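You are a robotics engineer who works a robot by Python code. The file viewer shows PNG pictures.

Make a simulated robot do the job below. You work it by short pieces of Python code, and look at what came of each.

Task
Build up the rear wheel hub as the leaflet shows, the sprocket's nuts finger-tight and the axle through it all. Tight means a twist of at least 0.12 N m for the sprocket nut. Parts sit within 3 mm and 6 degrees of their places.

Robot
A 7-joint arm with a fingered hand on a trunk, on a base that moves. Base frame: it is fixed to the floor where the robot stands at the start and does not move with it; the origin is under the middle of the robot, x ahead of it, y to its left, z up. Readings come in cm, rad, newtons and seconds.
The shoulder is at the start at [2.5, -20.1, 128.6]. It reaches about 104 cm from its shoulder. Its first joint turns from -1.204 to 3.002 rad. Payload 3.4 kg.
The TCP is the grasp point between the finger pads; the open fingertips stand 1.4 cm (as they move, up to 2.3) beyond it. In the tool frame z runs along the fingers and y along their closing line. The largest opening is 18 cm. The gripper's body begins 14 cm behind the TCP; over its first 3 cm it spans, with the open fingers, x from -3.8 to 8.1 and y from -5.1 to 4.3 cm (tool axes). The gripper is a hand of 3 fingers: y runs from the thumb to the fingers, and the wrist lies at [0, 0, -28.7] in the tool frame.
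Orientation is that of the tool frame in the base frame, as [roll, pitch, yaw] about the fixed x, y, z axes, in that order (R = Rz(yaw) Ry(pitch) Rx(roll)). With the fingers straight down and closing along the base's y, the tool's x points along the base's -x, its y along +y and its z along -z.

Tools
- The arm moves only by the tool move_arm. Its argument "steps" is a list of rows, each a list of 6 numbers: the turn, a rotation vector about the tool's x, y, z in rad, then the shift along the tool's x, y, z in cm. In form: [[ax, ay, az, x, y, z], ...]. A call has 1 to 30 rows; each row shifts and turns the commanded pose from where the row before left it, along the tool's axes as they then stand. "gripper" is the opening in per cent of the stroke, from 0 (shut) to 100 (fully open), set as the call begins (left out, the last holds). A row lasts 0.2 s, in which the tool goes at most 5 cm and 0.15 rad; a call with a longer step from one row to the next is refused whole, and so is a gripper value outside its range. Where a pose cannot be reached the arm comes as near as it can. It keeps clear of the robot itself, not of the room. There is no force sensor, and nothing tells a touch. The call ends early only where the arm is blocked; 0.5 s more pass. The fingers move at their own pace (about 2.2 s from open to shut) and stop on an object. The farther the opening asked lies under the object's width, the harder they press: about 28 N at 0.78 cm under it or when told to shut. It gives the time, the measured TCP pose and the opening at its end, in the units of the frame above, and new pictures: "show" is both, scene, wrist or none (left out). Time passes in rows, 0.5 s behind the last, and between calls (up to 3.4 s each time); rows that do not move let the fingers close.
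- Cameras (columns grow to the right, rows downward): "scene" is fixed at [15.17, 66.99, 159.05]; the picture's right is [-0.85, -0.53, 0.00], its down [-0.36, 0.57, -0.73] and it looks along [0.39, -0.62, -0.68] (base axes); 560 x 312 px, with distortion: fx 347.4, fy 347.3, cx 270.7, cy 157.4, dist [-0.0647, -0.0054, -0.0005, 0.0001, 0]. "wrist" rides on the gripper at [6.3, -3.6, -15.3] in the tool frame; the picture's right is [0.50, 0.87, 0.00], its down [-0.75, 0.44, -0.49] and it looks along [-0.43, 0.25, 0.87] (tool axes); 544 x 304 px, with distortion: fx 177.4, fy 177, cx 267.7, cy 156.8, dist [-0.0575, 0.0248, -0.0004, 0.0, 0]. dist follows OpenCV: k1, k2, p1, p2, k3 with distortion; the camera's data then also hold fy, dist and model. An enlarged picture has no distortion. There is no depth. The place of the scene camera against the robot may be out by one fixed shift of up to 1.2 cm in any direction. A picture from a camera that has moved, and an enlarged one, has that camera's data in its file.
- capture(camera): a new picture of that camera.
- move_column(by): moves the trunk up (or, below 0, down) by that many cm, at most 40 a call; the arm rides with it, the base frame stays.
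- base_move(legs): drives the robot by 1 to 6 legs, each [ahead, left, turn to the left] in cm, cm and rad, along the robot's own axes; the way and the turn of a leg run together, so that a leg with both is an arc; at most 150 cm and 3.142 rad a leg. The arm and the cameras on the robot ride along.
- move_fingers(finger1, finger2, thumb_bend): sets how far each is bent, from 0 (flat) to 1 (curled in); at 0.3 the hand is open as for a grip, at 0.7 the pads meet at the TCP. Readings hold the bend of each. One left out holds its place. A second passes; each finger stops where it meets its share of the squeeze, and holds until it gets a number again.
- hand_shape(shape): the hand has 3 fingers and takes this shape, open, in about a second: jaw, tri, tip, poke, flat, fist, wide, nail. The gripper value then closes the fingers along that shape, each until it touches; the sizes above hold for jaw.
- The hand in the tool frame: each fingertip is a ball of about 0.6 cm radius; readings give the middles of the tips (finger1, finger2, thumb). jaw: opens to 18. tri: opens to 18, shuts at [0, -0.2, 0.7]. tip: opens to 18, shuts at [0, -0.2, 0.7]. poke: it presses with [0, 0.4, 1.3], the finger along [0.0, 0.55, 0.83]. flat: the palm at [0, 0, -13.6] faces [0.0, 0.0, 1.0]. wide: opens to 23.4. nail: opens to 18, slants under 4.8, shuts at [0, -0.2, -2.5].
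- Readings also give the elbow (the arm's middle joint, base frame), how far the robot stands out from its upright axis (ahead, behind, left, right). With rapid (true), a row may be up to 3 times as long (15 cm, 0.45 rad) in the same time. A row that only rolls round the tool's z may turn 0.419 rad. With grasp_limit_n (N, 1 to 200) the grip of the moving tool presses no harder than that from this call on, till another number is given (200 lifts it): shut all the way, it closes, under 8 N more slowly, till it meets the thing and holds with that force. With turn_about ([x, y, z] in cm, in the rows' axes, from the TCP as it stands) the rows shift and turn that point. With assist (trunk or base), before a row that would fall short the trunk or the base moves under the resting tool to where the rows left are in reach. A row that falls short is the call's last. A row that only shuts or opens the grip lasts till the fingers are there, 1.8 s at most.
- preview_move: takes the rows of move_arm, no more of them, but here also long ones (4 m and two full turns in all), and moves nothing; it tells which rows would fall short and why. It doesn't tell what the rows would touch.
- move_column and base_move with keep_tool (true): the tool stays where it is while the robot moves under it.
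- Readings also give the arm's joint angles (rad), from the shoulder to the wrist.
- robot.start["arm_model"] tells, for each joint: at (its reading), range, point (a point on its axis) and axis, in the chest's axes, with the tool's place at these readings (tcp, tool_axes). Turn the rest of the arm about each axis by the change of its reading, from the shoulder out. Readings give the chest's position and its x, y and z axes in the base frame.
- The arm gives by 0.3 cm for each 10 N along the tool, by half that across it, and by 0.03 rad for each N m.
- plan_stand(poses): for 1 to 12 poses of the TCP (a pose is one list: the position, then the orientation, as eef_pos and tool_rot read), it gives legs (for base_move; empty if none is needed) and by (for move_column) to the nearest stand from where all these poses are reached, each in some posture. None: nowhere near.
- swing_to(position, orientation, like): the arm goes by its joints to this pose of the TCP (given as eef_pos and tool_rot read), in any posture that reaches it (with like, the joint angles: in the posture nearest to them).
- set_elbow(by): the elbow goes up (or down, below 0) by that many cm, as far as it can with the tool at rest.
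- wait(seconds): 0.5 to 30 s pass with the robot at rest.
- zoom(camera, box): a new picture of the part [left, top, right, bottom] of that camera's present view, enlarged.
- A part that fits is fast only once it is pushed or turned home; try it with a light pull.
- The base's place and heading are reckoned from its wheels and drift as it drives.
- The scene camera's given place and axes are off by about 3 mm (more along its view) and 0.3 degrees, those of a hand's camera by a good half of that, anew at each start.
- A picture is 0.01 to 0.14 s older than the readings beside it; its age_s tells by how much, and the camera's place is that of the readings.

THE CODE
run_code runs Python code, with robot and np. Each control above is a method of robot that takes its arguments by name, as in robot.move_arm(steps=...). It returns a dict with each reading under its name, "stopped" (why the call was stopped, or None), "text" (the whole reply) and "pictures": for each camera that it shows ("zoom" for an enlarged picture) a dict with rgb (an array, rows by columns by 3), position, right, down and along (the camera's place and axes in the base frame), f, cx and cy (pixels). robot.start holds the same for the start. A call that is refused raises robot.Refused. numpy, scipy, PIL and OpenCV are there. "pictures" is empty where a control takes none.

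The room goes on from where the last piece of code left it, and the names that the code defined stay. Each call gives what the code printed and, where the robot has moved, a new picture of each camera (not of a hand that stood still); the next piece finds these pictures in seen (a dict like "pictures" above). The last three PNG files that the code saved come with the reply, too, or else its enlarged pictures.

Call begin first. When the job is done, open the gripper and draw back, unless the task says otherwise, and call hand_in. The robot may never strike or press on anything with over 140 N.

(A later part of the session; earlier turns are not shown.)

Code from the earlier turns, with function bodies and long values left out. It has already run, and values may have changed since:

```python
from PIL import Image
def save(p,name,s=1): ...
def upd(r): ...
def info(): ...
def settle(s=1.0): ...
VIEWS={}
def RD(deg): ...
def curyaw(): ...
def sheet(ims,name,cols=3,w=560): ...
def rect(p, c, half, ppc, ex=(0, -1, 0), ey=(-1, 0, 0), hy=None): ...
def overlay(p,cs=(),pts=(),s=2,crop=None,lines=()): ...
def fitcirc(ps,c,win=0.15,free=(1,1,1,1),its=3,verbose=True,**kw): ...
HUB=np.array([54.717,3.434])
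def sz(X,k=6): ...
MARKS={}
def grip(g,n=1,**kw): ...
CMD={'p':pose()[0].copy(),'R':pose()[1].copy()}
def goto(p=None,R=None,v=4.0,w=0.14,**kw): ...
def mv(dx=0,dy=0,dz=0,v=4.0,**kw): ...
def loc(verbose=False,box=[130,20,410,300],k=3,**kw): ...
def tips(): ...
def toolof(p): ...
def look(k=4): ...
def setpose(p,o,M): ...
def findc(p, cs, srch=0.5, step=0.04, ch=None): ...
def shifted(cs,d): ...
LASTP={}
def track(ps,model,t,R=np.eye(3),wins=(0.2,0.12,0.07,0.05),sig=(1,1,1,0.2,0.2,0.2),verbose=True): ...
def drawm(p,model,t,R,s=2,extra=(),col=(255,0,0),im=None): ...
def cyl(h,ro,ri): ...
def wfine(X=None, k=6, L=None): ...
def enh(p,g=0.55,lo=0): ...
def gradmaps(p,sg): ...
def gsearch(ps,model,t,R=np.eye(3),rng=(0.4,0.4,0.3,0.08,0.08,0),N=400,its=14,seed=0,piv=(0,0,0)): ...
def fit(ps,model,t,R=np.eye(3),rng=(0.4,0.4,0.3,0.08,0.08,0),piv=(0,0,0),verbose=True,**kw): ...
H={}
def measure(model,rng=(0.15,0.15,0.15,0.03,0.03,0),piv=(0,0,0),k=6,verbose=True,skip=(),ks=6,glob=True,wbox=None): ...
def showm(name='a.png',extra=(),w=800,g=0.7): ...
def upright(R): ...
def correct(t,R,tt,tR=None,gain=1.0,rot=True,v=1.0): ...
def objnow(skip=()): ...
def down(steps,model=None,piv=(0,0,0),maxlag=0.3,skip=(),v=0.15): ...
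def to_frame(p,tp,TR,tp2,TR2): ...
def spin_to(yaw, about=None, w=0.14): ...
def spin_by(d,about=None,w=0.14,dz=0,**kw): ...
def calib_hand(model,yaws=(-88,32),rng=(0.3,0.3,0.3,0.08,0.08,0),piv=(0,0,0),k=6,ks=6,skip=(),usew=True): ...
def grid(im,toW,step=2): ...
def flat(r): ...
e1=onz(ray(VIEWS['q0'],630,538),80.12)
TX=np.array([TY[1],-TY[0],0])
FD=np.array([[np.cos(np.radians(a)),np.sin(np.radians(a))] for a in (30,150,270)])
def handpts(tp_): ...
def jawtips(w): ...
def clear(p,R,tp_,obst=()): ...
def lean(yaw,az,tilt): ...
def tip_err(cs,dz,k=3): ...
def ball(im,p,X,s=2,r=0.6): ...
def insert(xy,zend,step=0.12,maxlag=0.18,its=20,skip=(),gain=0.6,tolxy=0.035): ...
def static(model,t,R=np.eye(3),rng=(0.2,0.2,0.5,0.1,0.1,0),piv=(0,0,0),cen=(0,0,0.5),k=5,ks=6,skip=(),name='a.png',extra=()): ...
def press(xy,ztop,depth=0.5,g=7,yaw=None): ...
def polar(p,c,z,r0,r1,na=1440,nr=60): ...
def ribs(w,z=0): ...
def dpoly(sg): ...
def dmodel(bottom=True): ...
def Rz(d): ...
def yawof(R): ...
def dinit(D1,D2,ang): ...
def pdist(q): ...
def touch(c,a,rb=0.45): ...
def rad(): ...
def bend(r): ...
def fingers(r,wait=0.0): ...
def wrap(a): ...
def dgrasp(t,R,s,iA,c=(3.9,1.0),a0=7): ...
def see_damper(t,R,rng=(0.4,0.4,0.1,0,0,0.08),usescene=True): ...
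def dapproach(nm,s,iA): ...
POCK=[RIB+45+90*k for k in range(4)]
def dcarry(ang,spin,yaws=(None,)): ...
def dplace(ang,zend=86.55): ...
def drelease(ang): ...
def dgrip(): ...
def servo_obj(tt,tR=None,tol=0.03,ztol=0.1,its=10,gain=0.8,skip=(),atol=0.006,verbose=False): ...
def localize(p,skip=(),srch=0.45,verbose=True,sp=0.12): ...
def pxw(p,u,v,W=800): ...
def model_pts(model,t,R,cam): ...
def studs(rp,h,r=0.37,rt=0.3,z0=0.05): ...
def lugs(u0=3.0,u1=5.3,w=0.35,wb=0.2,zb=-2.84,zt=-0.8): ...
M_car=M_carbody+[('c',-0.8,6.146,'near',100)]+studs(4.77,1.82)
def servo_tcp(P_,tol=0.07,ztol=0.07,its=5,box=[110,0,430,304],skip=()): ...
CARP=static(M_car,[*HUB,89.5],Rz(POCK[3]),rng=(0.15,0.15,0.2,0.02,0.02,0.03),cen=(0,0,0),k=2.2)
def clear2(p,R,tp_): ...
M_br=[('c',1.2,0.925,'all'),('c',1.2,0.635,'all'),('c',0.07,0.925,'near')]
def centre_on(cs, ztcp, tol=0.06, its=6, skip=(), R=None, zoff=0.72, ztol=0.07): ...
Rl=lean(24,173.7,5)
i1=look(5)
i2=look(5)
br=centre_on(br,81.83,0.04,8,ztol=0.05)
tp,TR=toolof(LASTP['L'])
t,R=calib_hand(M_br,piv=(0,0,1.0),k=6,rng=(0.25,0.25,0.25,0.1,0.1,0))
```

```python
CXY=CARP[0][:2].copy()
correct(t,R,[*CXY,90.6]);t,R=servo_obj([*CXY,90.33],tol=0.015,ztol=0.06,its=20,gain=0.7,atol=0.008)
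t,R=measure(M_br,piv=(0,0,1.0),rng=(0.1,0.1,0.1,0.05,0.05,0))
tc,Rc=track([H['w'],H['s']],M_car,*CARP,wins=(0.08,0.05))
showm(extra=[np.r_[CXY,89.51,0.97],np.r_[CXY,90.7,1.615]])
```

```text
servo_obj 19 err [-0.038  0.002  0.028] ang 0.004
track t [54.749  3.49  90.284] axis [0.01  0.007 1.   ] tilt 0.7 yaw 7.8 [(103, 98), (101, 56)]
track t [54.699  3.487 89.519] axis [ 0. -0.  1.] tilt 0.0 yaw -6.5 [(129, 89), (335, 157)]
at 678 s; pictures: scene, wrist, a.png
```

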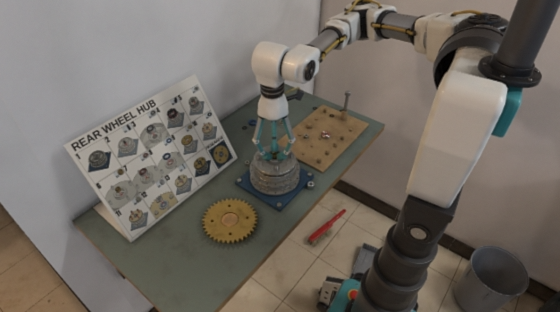

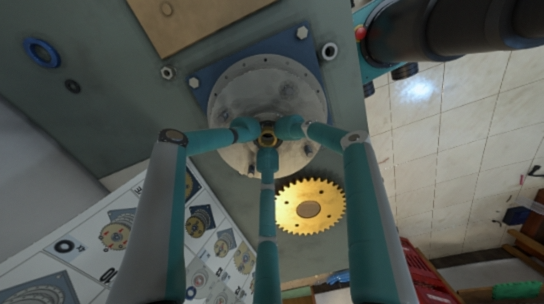

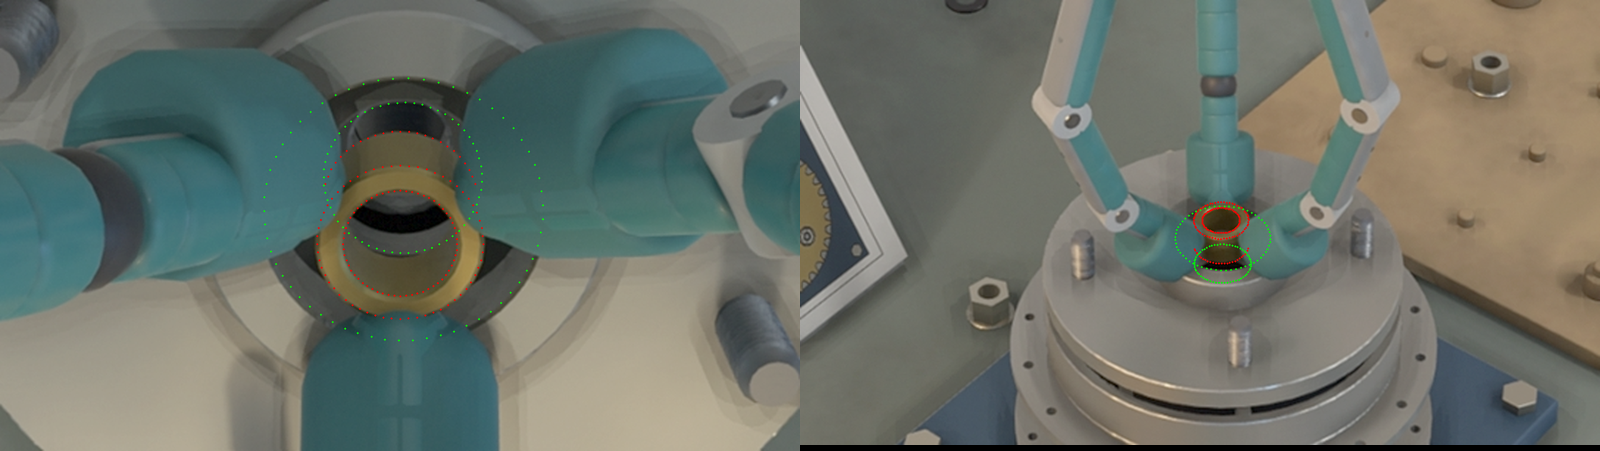

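```python
def fine(tt,tol=0.02,ztol=0.08,its=25,gain=0.5,skip=()):
    tt=np.array(tt,float)
    for i in range(its):
        settle(0.6);t,R=objnow(skip);e=tt-t
        if np.hypot(*e[:2])<tol and abs(e[2])<ztol: print('  fine',i,e);return True
        mv(*(gain*e*[1,1,1 if abs(e[2])>ztol*0.6 else 0]))
    print('  fine failed',e);return False
ok=fine([*CXY,90.3],0.02,its=30)
if ok:
    settle(1.0);print(objnow()[0])
    fingers(np.array([1.85]*3),0.8);print(rad());i1=look(6)
    mv(dz=2.5,v=0.8);settle()
    t,R=static([('c',1.2,0.925,'all'),('c',1.2,0.635,'all')],[*CXY,88.8],rng=(0.5,0.5,0.8,0.25,0.25,0),piv=(0,0,1.2),k=6)
    save(i1,'b.png')
```

```text
fine 3 [ 0.004 -0.011  0.03 ]
[54.699  3.491 90.269]
[1.96 1.68 2.12]
track t [54.664  3.541 88.556] axis [ 0.003 -0.069  0.998] tilt 4.0 yaw 0.1 [(112, 89), (89, 38)]
at 687 s; pictures: scene, wrist, a.png, b.png
```

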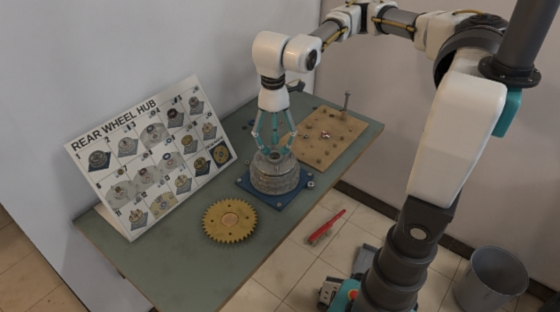

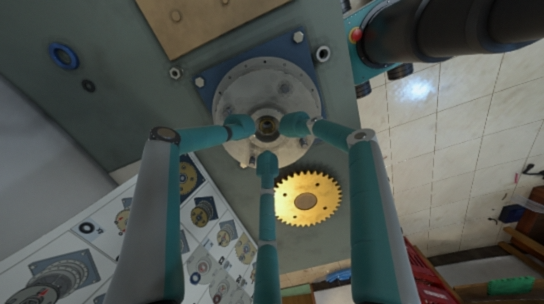

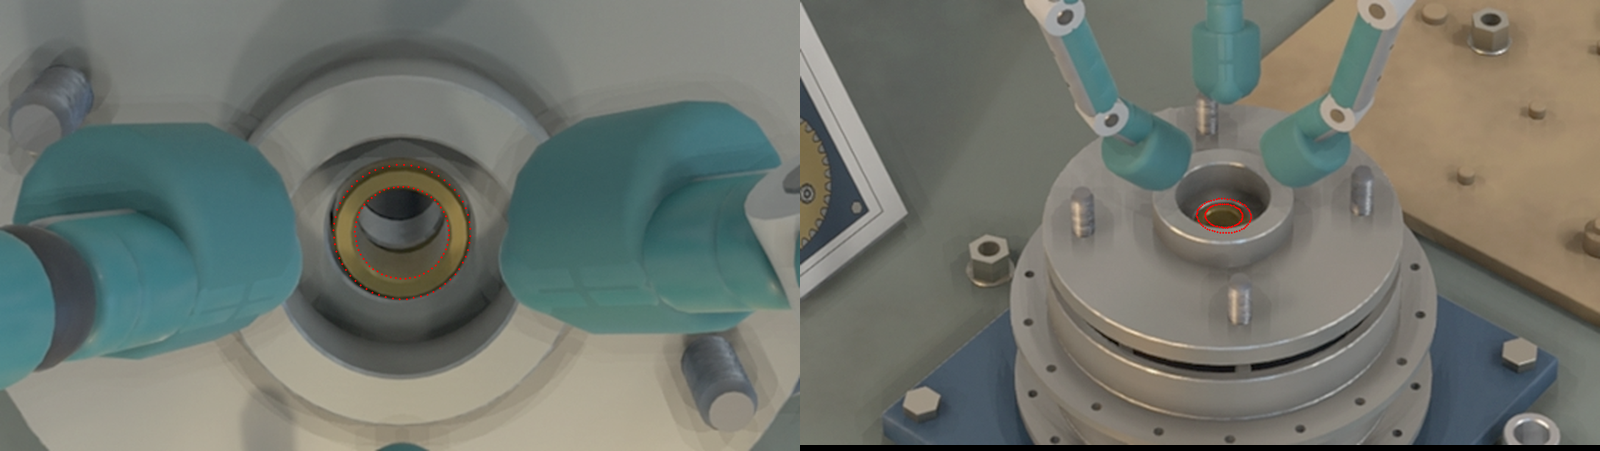

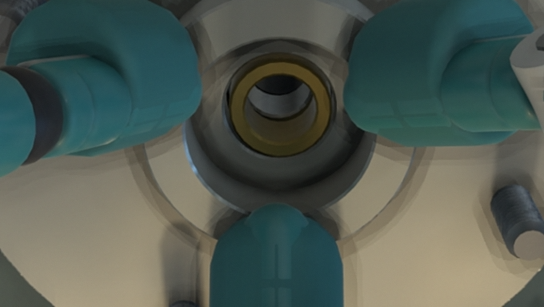

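```python
ps=[LASTP['w']]
upd(robot.hand_shape(shape='tri')) if False else None
for yaw in (-88,152,32):
    spin_to(yaw,w=0.25) if yaw!=152 else spin_by(240,w=0.25)
    settle();L=loc();ps.append(wfine([*CXY,89.5],6,L=L))
for r_ in (0.635,0.9): c=fitcirc(ps,[*CXY,89.55,r_],0.1,ch=(1,0.3,-1.3))
t,R=fit(ps,[('c',1.2,0.91,'all'),('c',1.2,0.64,'all')],[*CXY,88.35],rng=(0.1,0.1,0.4,0.06,0.06,0),piv=(0,0,1.2))
sheet([drawm(enh(p,0.6),[('c',1.2,0.91,'all'),('c',1.2,0.64,'all')],t,R) for p in ps],'a.png',2,700)
```

```text
circle [54.716  3.52  89.52   0.642] n 286 inl 266 med 0.008
circle [54.715  3.526 89.571  0.905] n 286 inl 271 med 0.007
track t [54.686  3.459 88.318] axis [0.028 0.067 0.997] tilt 4.2 yaw -0.1 [(100, 91), (119, 105), (111, 87), (101, 83)]
at 699 s; pictures: scene, wrist, a.png
```

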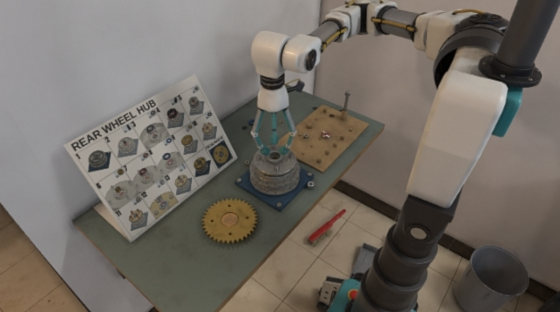

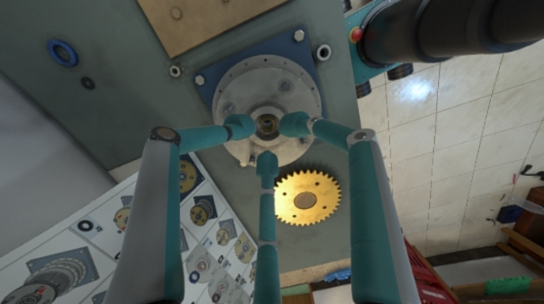

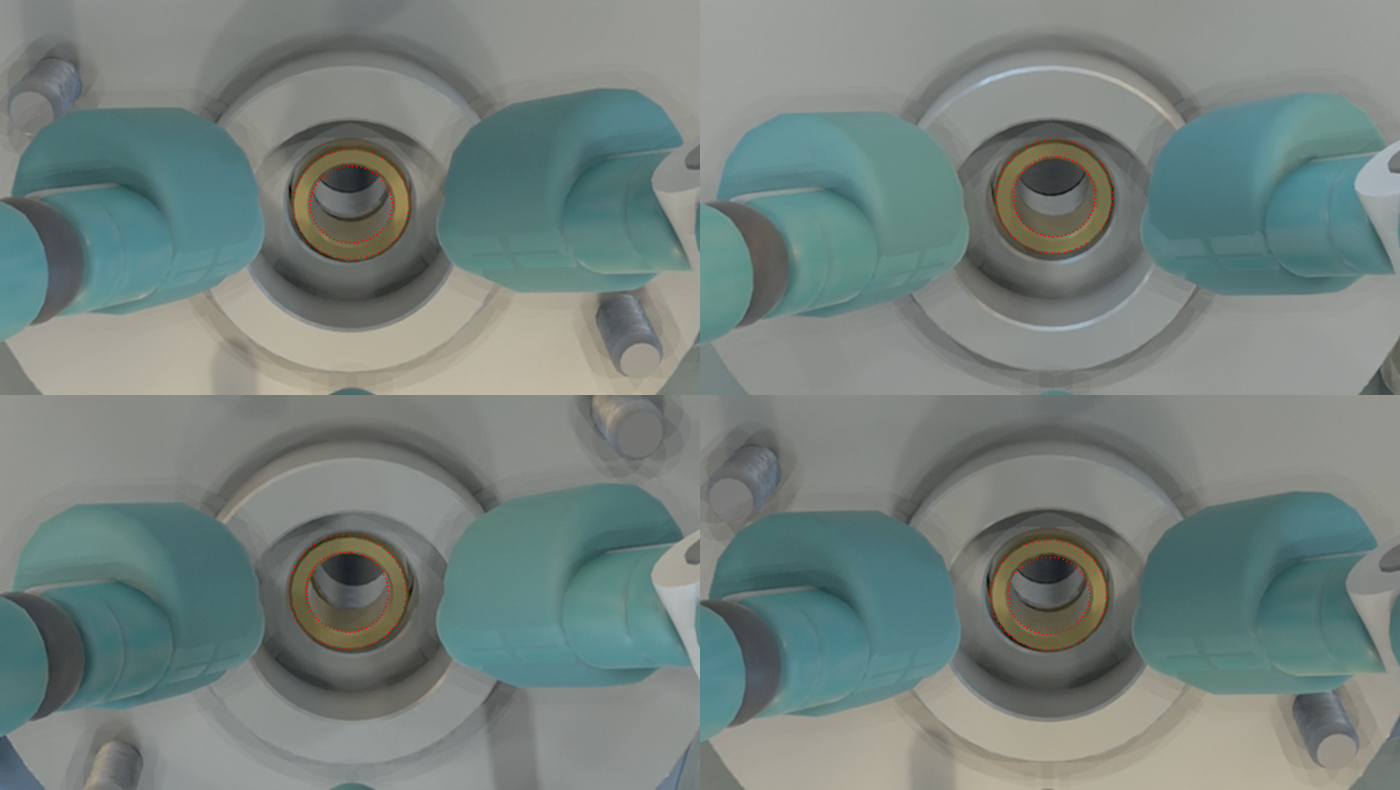

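```python
goto([*HUB,98]);upd(robot.hand_shape(shape='tri'));grip(27);goto([53,-20,97],RD(0));goto([53,-21,88],RD(0),v=2.5);settle()
L=loc(True,box=[110,0,430,304]);w=wfine([50.56,-23.75,81.9],3,L=L)
rb=[np.r_[50.56,-23.75,81.92,r_] for r_ in (1.57,1.3,0.85,0.6)]
for c in rb: fitcirc([w,VIEWS['p3'],VIEWS['p4'],VIEWS['s']],c,0.14)
im,toW=rect(w,[50.56,-23.75,81.3],7,45);Image.fromarray(grid(im.copy(),toW,1)).save('a.png')
```

```text
loc n=13 (b2,nut4,nut3,nut1,nut2,red,wA,wC,peg1) med 0.19 px d [0.009 0.028 0.042] [-0.333 -0.555 -1.004]
circle [ 50.555 -23.704  81.902   1.579] n 287 inl 255 med 0.010
circle [ 50.543 -23.701  81.917   1.359] n 288 inl 231 med 0.011
circle [ 50.546 -23.7    81.931   0.854] n 287 inl 246 med 0.011
circle [ 50.551 -23.693  81.923   0.625] n 288 inl 221 med 0.012
at 708 s; pictures: scene, wrist, a.png
```

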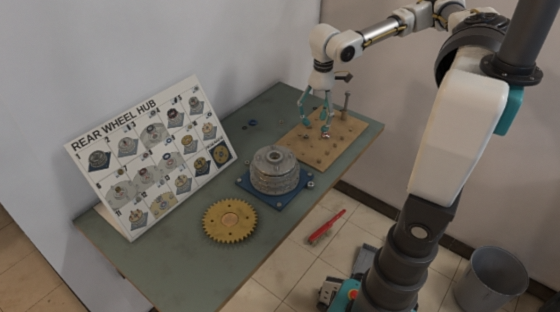

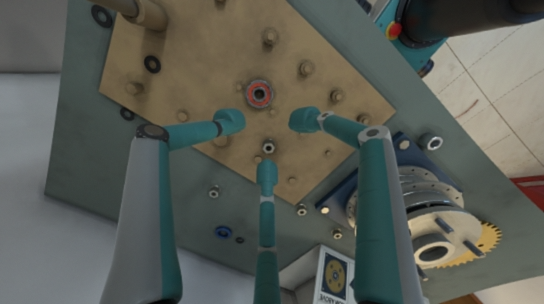

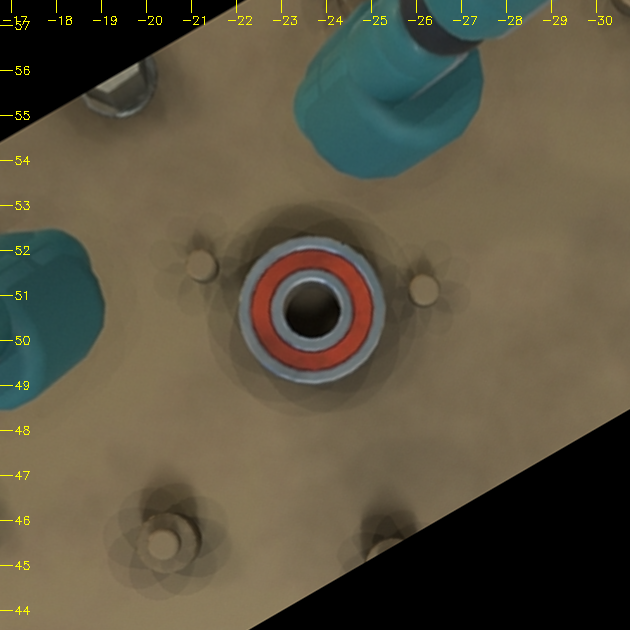

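```python
rb=[np.r_[50.55,-23.70,81.92,r_] for r_ in (1.58,1.36,0.855,0.625)]
M_rb=[('c',1.0,1.58,'all'),('c',1.0,1.36,'all'),('c',1.0,0.855,'all'),('c',1.0,0.62,'all'),('c',0.06,1.585,'near')]
def pick_round(cs,h,yaw,g,below=0.22,force=5,skip=(),above=2.3):
    z=cs[0][2]-below+0.72
    goto(np.r_[cs[0][:2],z+above+2],RD(yaw),gripper=g,v=3);goto(np.r_[cs[0][:2],z+above],v=1.5)
    cs=centre_on(cs,z+above,0.1,3,ztol=0.12,skip=skip);mv(dz=-above+0.1,v=0.6);cs=centre_on(cs,z,0.05,8,ztol=0.05,skip=skip);tp,TR=toolof(LASTP['L'])
    H.update(t=TR.T@(np.r_[cs[0][:2],cs[0][2]-h]-tp),R=TR.T.copy(),cen=(0,0,h*0.6));print(H['t'])
    r=grip(0,grasp_limit_n=force);settle(1.5);print(rad(),tips()[:,2]);i1=look(5)
    mv(dz=1.6,v=0.5);settle(0.5);print(rad());i2=look(5);sheet([overlay(LASTP['p'],cs),i1,i2],'b.png',3,500)
pick_round(rb,1.0,-30,25)
MARKS.pop('red',None)
goto(np.r_[CMD['p'][:2]+[3,3],97],v=2.5);goto([*HUB,97],v=2.5);goto([*HUB,93.8],v=1.5)
t,R=calib_hand(M_rb,piv=(0,0,0.8),k=5,rng=(0.25,0.25,0.25,0.08,0.08,0))
```

```text
centre 1 err [0.01  0.062 0.04 ] score 2.46 n 3 at [ 50.57  -23.705]
  centre 2 err [ 0.025  0.018 -0.006] score 2.39 n 4 at [ 50.565 -23.705]
[-0.012  0.033  1.506]
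[2.   1.97 1.91] [0.74 0.72 0.66]
[2.14 1.97 1.91]
loc n=12 (b1,b2,collar,nut4,nut3,nut2,wA,peg0,peg1,peg2,peg3) med 0.15 px d [0.117 0.    0.057] [ 0.102 -0.218 -1.302]
loc n=29 (b2,collar,nut3,sh1,sh2,sh3,sh4) med 0.07 px d [ 0.048 -0.019  0.079] [ 0.46  -0.37  -0.006]
track t [54.668  3.171 92.172] axis [0.035 0.007 0.999] tilt 2.0 yaw 61.8 [(221, 128), (218, 128), (224, 110)]
in tool [-0.014  0.076  1.482] [-0.028 -0.01  -1.   ]
at 734 s; pictures: scene, wrist, b.png, a.png
```

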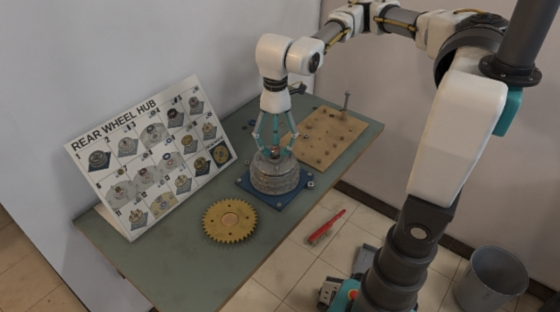

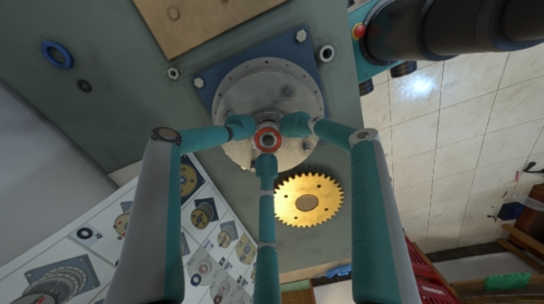

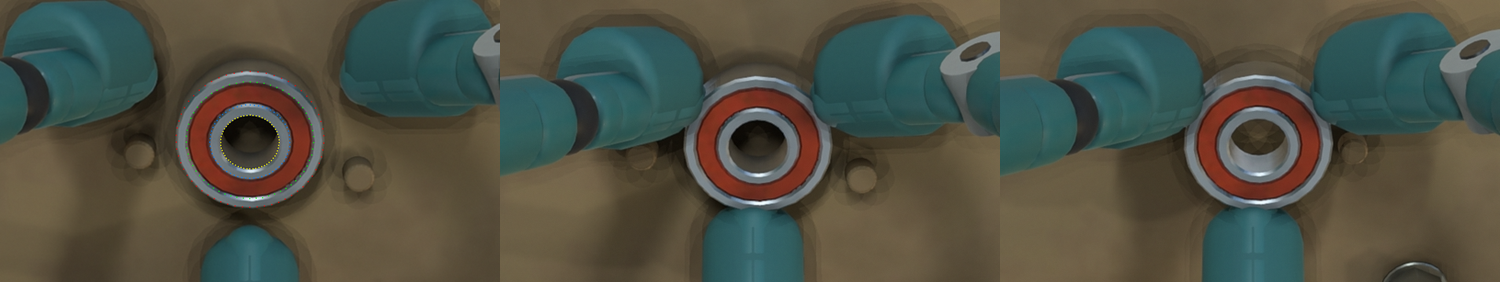

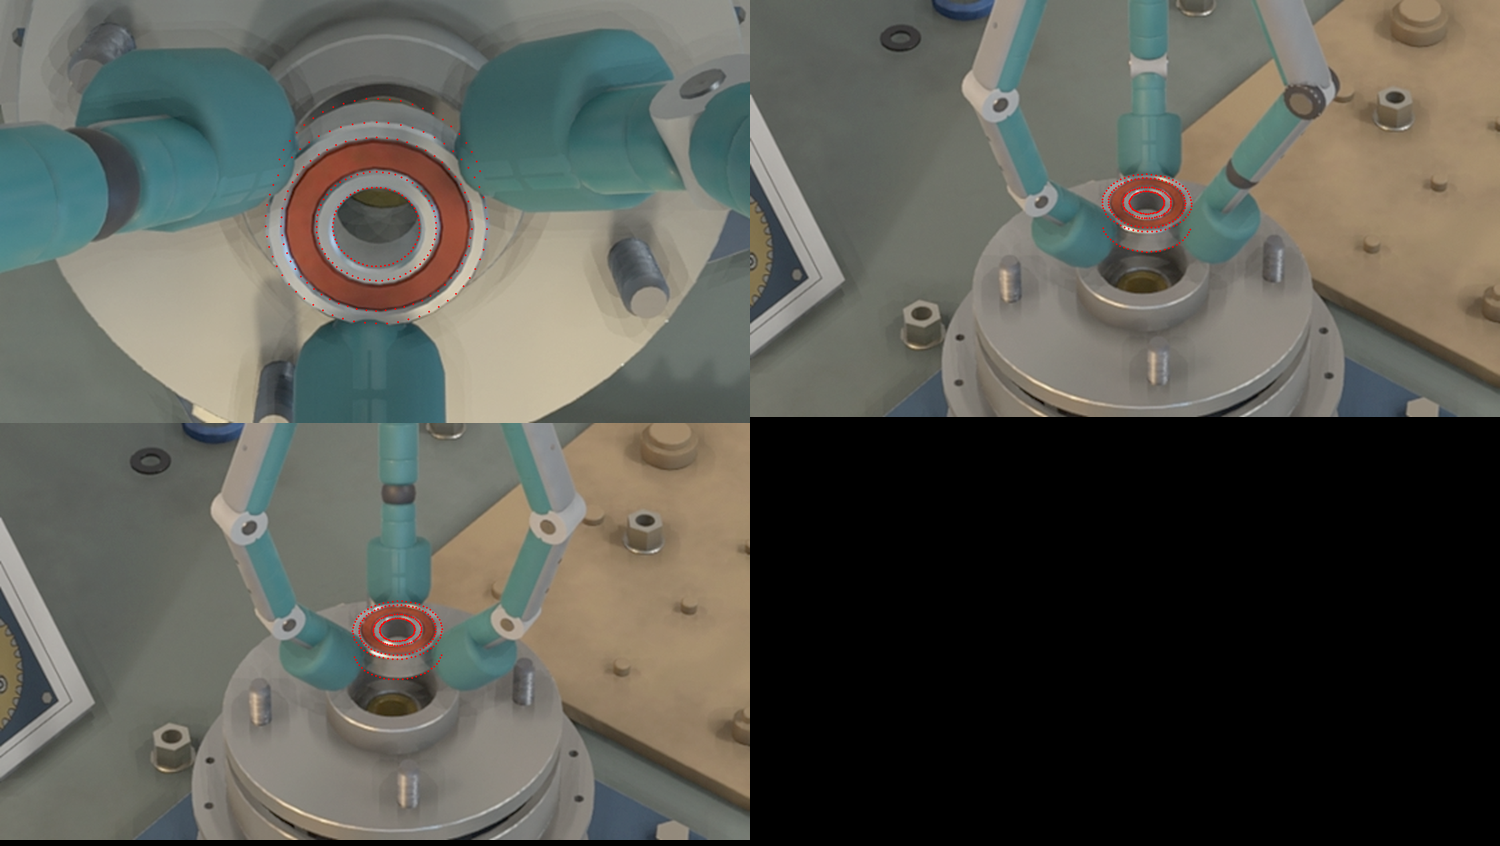

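```python
ps=H['ps'];tt=H['wt']+H['wR']@[0,0,1.0]
rs_=[fitcirc(ps[:1],[*tt,r_],0.06,free=(1,1,0,1))[3] for r_ in (1.55,1.32,0.88,0.62)]
M_rb=[('c',1.0,r_,'all') for r_ in rs_]+[('c',0.07,rs_[0]+0.01,'near')]
t,R=track(ps,M_rb,tt-[0,0,1.0],np.eye(3),wins=(0.08,0.05,0.04),sig=(0.2,0.2,0.2,0.012,0.012,1e-5))
tp,TR=toolof(H['L']);H.update(t=TR.T@(t-tp),R=TR.T@R,model=M_rb);print(H['t'])
correct(t,R,[*CXY,91.0]);t,R=servo_obj([*CXY,90.9],tol=0.025,its=12,gain=0.6)
ok=insert(CXY,90.55,step=0.1,its=10,maxlag=0.1,tolxy=0.025);print(ok)
t,R=measure(M_rb,piv=(0,0,0.8),k=5,rng=(0.15,0.15,0.2,0.04,0.04,0));print(H['t']);showm(extra=[np.r_[CXY,90.7,1.615]])
```

```text
circle [54.687  3.192 93.171  1.567] n 45 inl 40 med 0.008
circle [54.689  3.195 93.171  1.338] n 64 inl 61 med 0.006
circle [54.694  3.194 93.171  0.883] n 63 inl 63 med 0.005
circle [54.703  3.204 93.171  0.632] n 68 inl 68 med 0.002
track t [54.683  3.193 92.177] axis [ 0.015 -0.01   1.   ] tilt 1.1 yaw 0.0 [(236, 219), (214, 112), (227, 104)]
[-0.039  0.086  1.476]
  servo_obj 11 err [ 0.036 -0.077  0.087] ang 0.002
  ins 0 obj [54.668  3.558 90.814] exy [ 0.035 -0.078] lag 0.00
  ins 1 obj [54.709  3.392 90.861] exy [-0.006  0.088] lag 0.05
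  ins 2 obj [54.712  3.401 90.864] exy [-0.009  0.079] lag 0.05
  ins 3 obj [54.704  3.473 90.85 ] exy [-0.001  0.007] lag 0.04
  ins 4 obj [54.695  3.553 90.736] exy [ 0.008 -0.073] lag 0.02
  ins 5 obj [54.696  3.549 90.742] exy [ 0.007 -0.069] lag 0.03
  ins 6 obj [54.696  3.548 90.742] exy [ 0.007 -0.068] lag 0.03
  ins 7 obj [54.66   3.474 90.827] exy [0.043 0.006] lag 0.11
  ins 8 obj [54.709  3.457 90.81 ] exy [-0.005  0.023] lag 0.10
  ins 9 obj [54.662  3.448 90.699] exy [0.041 0.033] lag 0.08
False
track t [54.66   3.485 90.662] axis [-0.006  0.005  1.   ] tilt 0.5 yaw 0.0 [(237, 214), (218, 106)]
[-0.017  0.105  1.499]
at 756 s; pictures: scene, wrist, a.png
```

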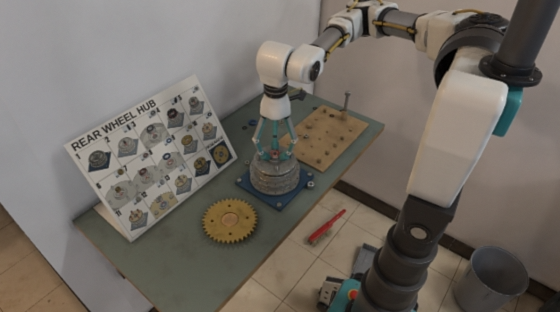

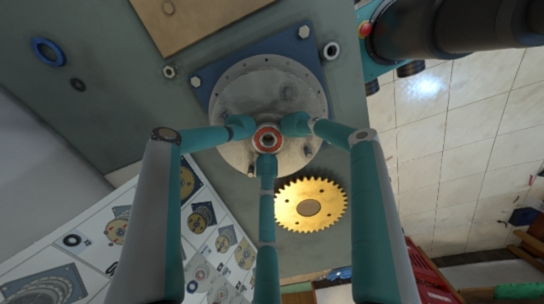

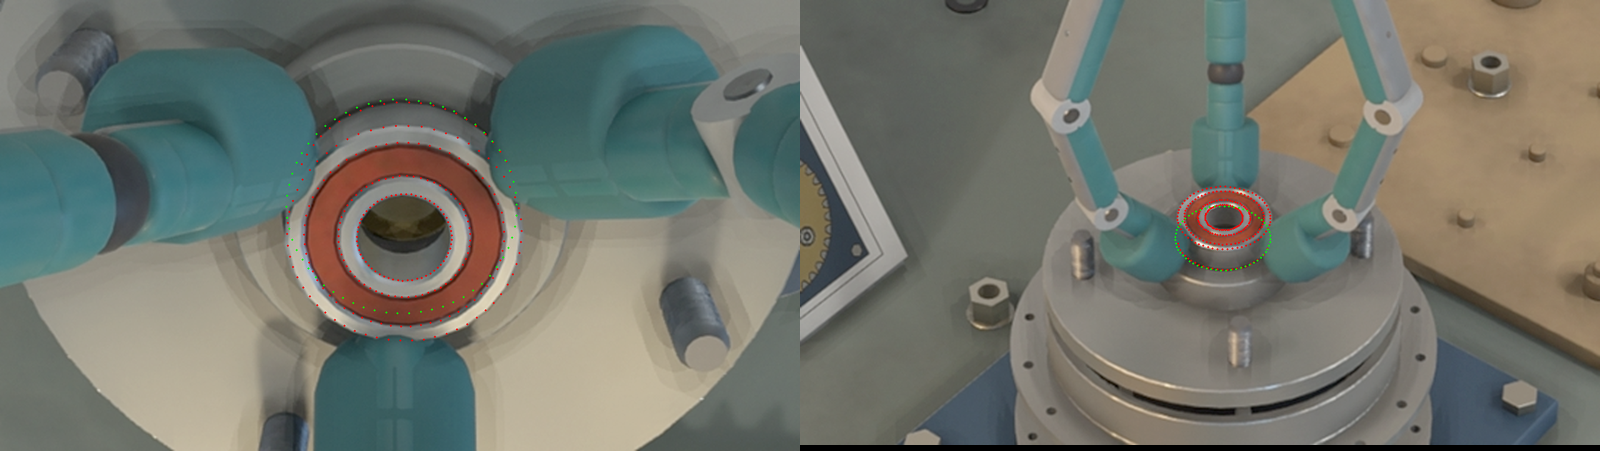

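```python
ok=insert(CXY,90.53,step=0.1,its=8,maxlag=0.15,tolxy=0.03,gain=0.5);print(ok)
t,R=measure(M_rb,piv=(0,0,0.8),k=5,rng=(0.15,0.15,0.2,0.04,0.04,0));print(H['t'])
tc,Rc=track([H['w'],H['s']],M_car,*CARP,wins=(0.08,0.05));showm(extra=[np.r_[CXY,90.7,1.615]])
```

```text
ins 0 obj [54.66   3.486 90.662] exy [ 0.043 -0.006] lag 0.00
  ins 1 obj [54.661  3.493 90.638] exy [ 0.042 -0.013] lag 0.08
  ins 2 obj [54.663  3.493 90.638] exy [ 0.04  -0.013] lag 0.18
  ins 3 obj [54.678  3.505 90.622] exy [ 0.025 -0.024] lag 0.16
  ins 4 obj [54.659  3.49  90.618] exy [ 0.044 -0.01 ] lag 0.16
  ins 5 obj [54.673  3.497 90.616] exy [ 0.03  -0.017] lag 0.15
  ins 6 obj [54.721  3.474 90.619] exy [-0.018  0.006] lag 0.16
  ins 7 obj [54.722  3.472 90.62 ] exy [-0.019  0.008] lag 0.16
False
track t [54.682  3.483 90.655] axis [-0.001 -0.005  1.   ] tilt 0.3 yaw 0.0 [(236, 212), (222, 129)]
[0.018 0.125 1.463]
track t [54.716  3.477 89.51 ] axis [ 0.001 -0.     1.   ] tilt 0.1 yaw -6.3 [(204, 145), (328, 147)]
at 763 s; pictures: scene, wrist, a.png
```

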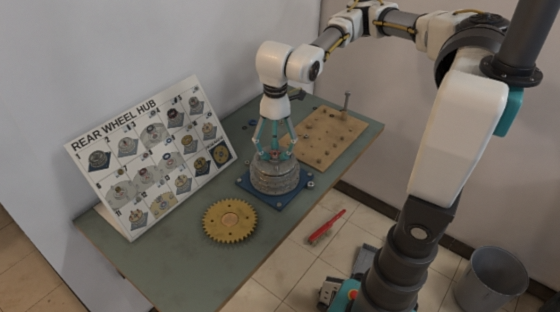

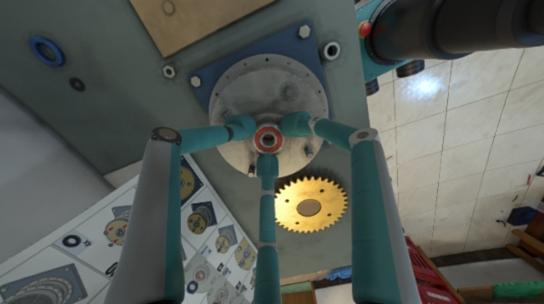

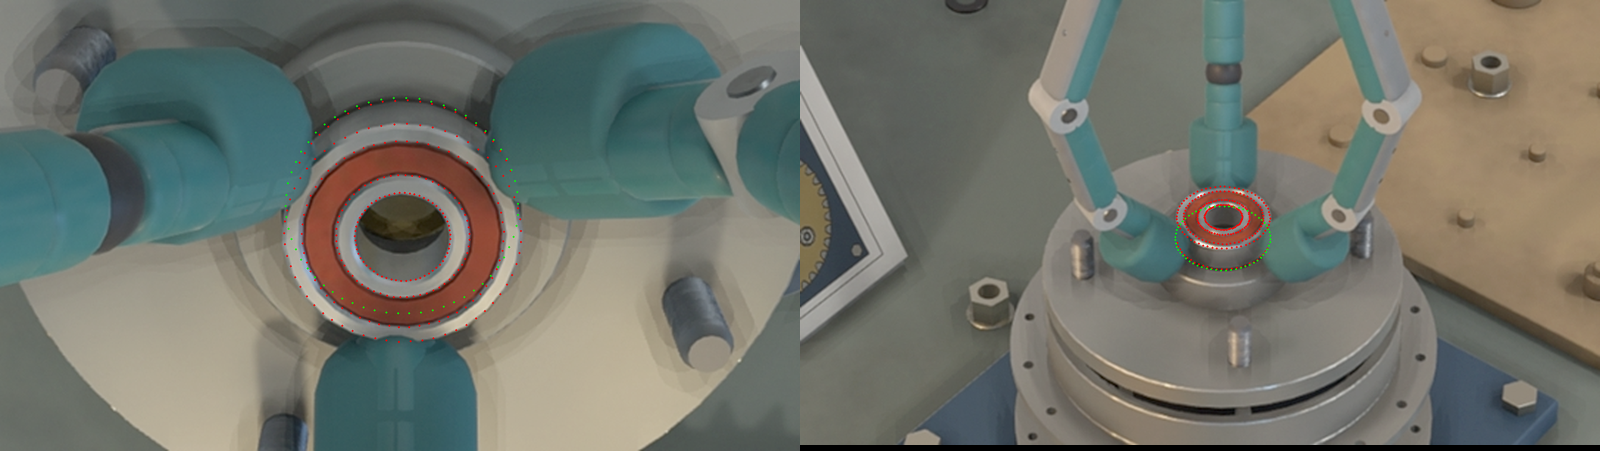

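```python
fingers(np.array([2.55]*3),0.8);print(rad());mv(dz=2.5,v=0.6);settle()
M_rbt=M_rb[:4]
t,R=static(M_rbt,[*CXY,90.0],rng=(0.3,0.3,0.8,0.2,0.2,0),piv=(0,0,1.0),k=5)
```

```text
[2.39 2.59 2.64]
track t [54.912  3.425 90.258] axis [-0.328  0.067  0.942] tilt 19.6 yaw 0.5 [(227, 182), (233, 128)]
at 767 s; pictures: scene, wrist, a.png
```

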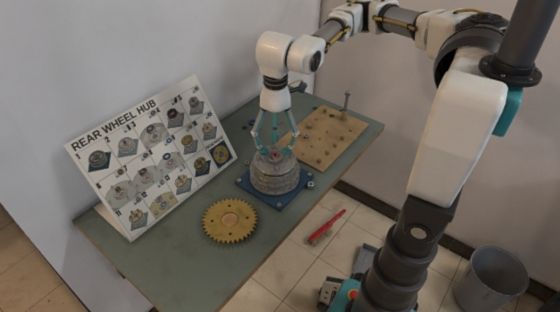

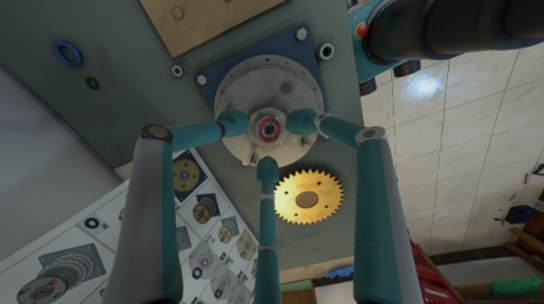

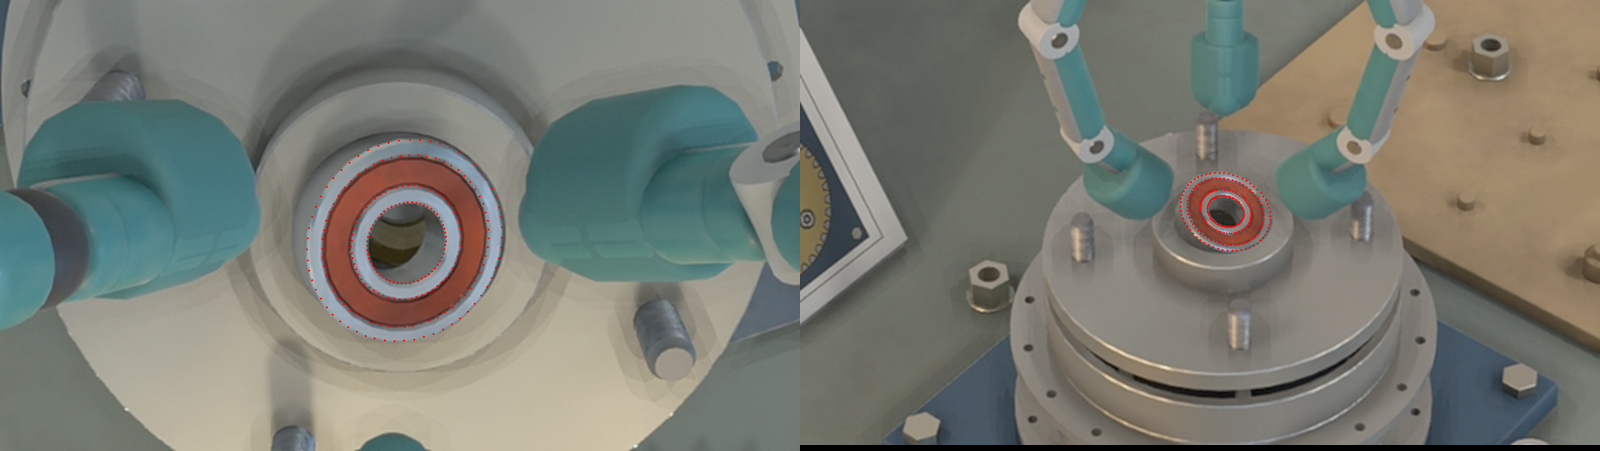

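```python
RBt,RBR=t.copy(),R.copy()
mv(dz=0.5);goto(None,RD(20));fingers(np.array([0.62,8.0,8.0]),1.0);fingers(np.array([0.62,8.0,8.0]),0.6);print(tips())
tb=np.r_[FD[0]*0.62,0.72]
def ball_to(X,tb,tol=0.06,its=5,v=0.5):
    for i in range(its):
        settle(0.5);L=loc();tp,TR=toolof(L);e=np.array(X)-(tp+TR@tb)
        if np.linalg.norm(e)<tol or i==its-1: break
        mv(*(0.85*e if np.linalg.norm(e)<0.4 else e),v=v)
    print('  ball err',e);return L
top=RBt+RBR@[0,0,1.0]
ball_to(top+RBR[:,2]*1.2,tb,0.1);L=ball_to(top+RBR[:,2]*0.15,tb,0.08,3,v=0.3)
tp,TR=toolof(L);w=wfine(top,5,L=L);s_=sz(top);ims=[ball(drawm(enh(p,0.7),M_rbt,RBt,RBR),p,tp+TR@tb) for p in (w,s_)]
mv(0.45,-0.08,0.15,v=0.12);settle();L=loc();tp,TR=toolof(L);w=wfine(top,5,L=L);s_=sz(top);ims+=[ball(overlay(enh(p,0.7)),p,tp+TR@tb) for p in (w,s_)]
sheet(ims,'a.png',2,750)
```

```text
[[ 0.62  0.28  0.68]
 [-6.92  3.97  0.66]
 [-0.07 -7.99  0.72]]
  ball err [0.013 0.05  0.014]
  ball err [ 0.025 -0.018 -0.029]
at 782 s; pictures: scene, wrist, a.png
```

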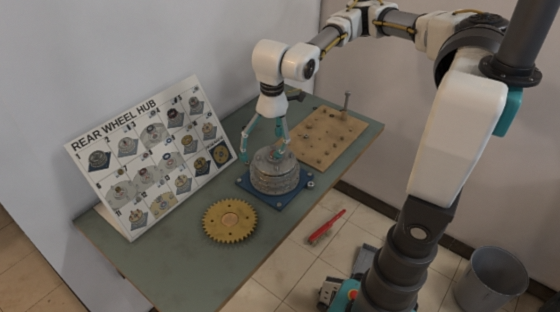

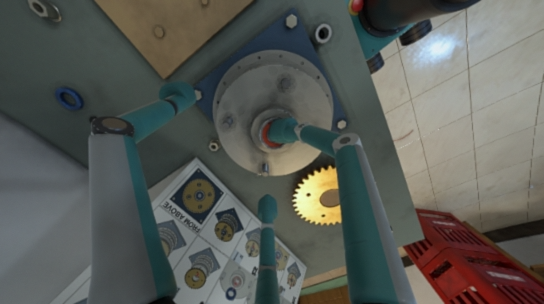

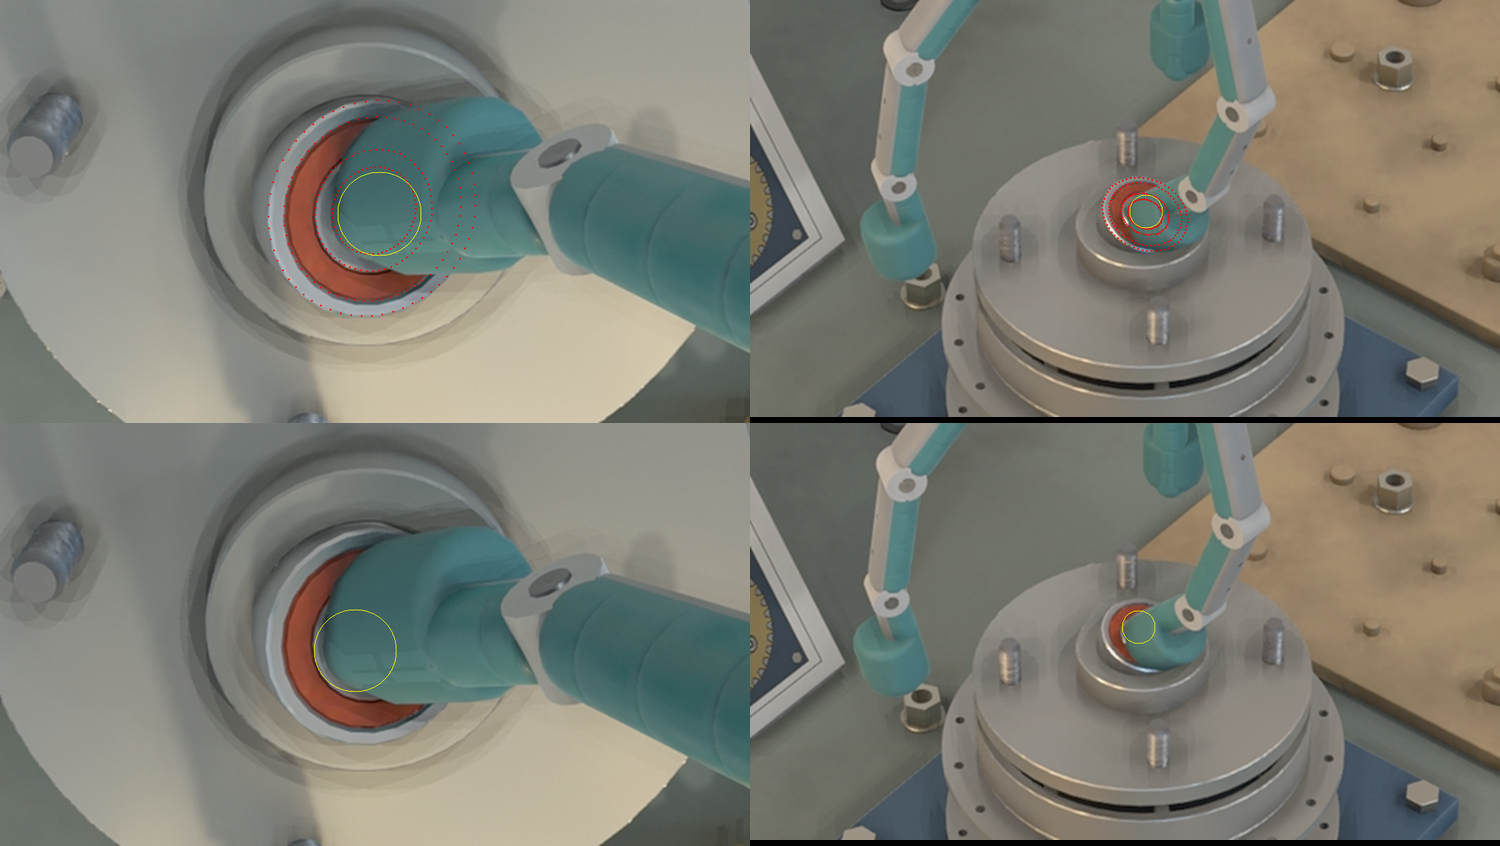

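```python
print(tips())
def rbfit(t,R,rng=(0.3,0.3,0.3,0.15,0.15,0)):
    L=loc();tp,TR=toolof(L);w=wfine(t+[0,0,0.8],5,L=L);s_=sz(t+[0,0,0.8]);t,R=fit([w,s_],M_rbt,t,R,rng,piv=(0,0,1))
    tc,Rc=track([w,s_],M_car,*CARP,wins=(0.15,0.08,0.05))
    print('ball',tp+TR@tips()[0],'top',t+R[:,2],rad())
    return t,R,[ball(drawm(enh(p,0.7),M_rbt,t,R),p,tp+TR@tips()[0]) for p in (w,s_)]
t,R,ims=rbfit(RBt,RBR)
mv(0.3,-0.05,0.0,v=0.12);settle();t,R,i2=rbfit(t,R);sheet(ims+i2,'a.png',2,750)
```

```text
[[ 0.74  0.38  0.89]
 [-6.92  3.97  0.66]
 [-0.07 -7.99  0.72]]
track t [55.127  3.524 90.257] axis [-0.426 -0.013  0.904] tilt 25.3 yaw -1.7 [(101, 78), (108, 36)]
track t [54.733  3.473 89.509] axis [0.001 0.001 1.   ] tilt 0.1 yaw -6.2 [(167, 126), (434, 182)]
ball [54.688  3.386 91.275] top [54.701  3.511 91.162] [0.83 7.98 7.99]
track t [55.54   3.466 90.071] axis [-0.527 -0.11   0.843] tilt 32.6 yaw -5.5 [(84, 54), (101, 34)]
track t [54.72   3.479 89.499] axis [-0.002  0.004  1.   ] tilt 0.3 yaw -6.5 [(172, 127), (416, 205)]
ball [54.74   3.392 91.346] top [55.012  3.357 90.914] [1.14 7.98 7.99]
at 784 s; pictures: scene, wrist, a.png
```

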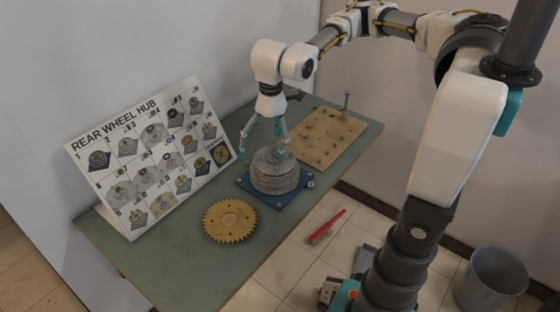

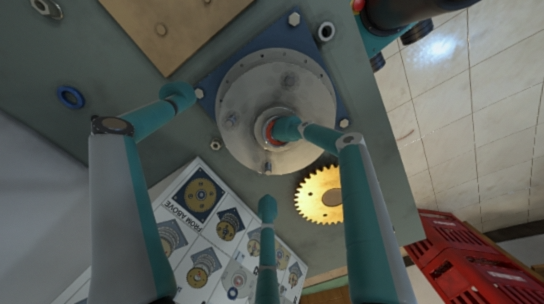

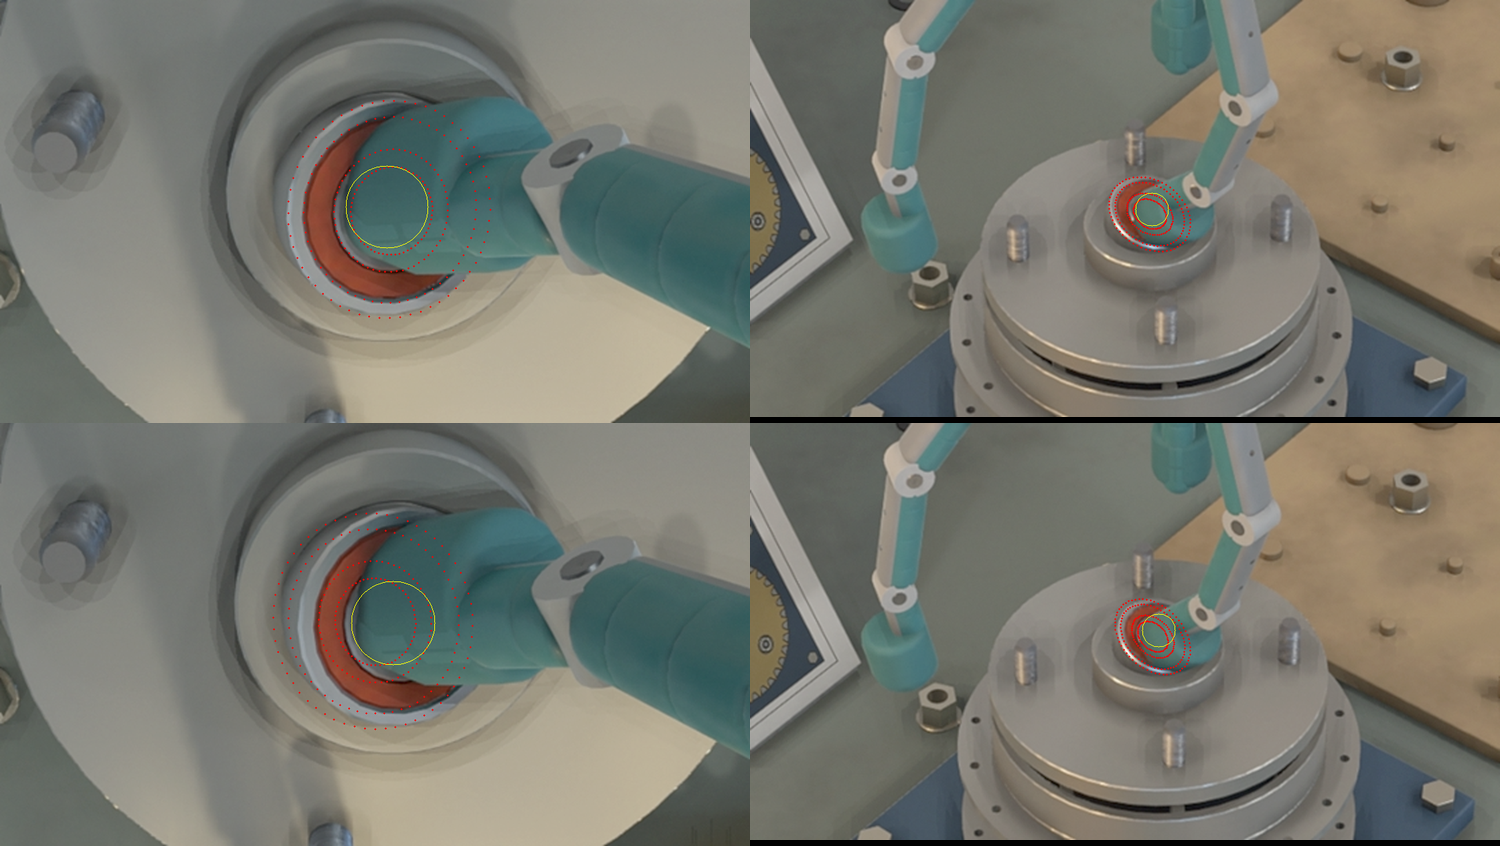

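```python
mv(-0.7,0.13,0,v=0.2);mv(-0.3,0,1.0,v=0.3);mv(dz=2.0,v=0.8);fingers(np.array([4.0,4.0,4.0]),0.6);settle()
t,R=static(M_rb,RBt,RBR,rng=(0.3,0.3,0.3,0.15,0.15,0),piv=(0,0,1.0),k=6,cen=(0,0,0.7))
ps=[LASTP['w'],LASTP['s']]
for yaw in (-60,150):
    spin_by(yaw-curyaw(),w=0.25);settle();L=loc();ps.append(wfine(t+[0,0,0.7],6,L=L))
t,R=fit(ps,M_rb,t,R,rng=(0.1,0.1,0.1,0.05,0.05,0),piv=(0,0,1))
sheet([enh(p,0.7) for p in ps],'a.png',2,800)
```

```text
track t [54.956  3.425 90.271] axis [-0.367  0.065  0.928] tilt 21.9 yaw 0.5 [(263, 232), (236, 161)]
track t [54.95   3.406 90.286] axis [-0.362  0.08   0.929] tilt 21.8 yaw 0.8 [(260, 227), (234, 140), (241, 141), (245, 147)]
at 798 s; pictures: scene, wrist, a.png
```

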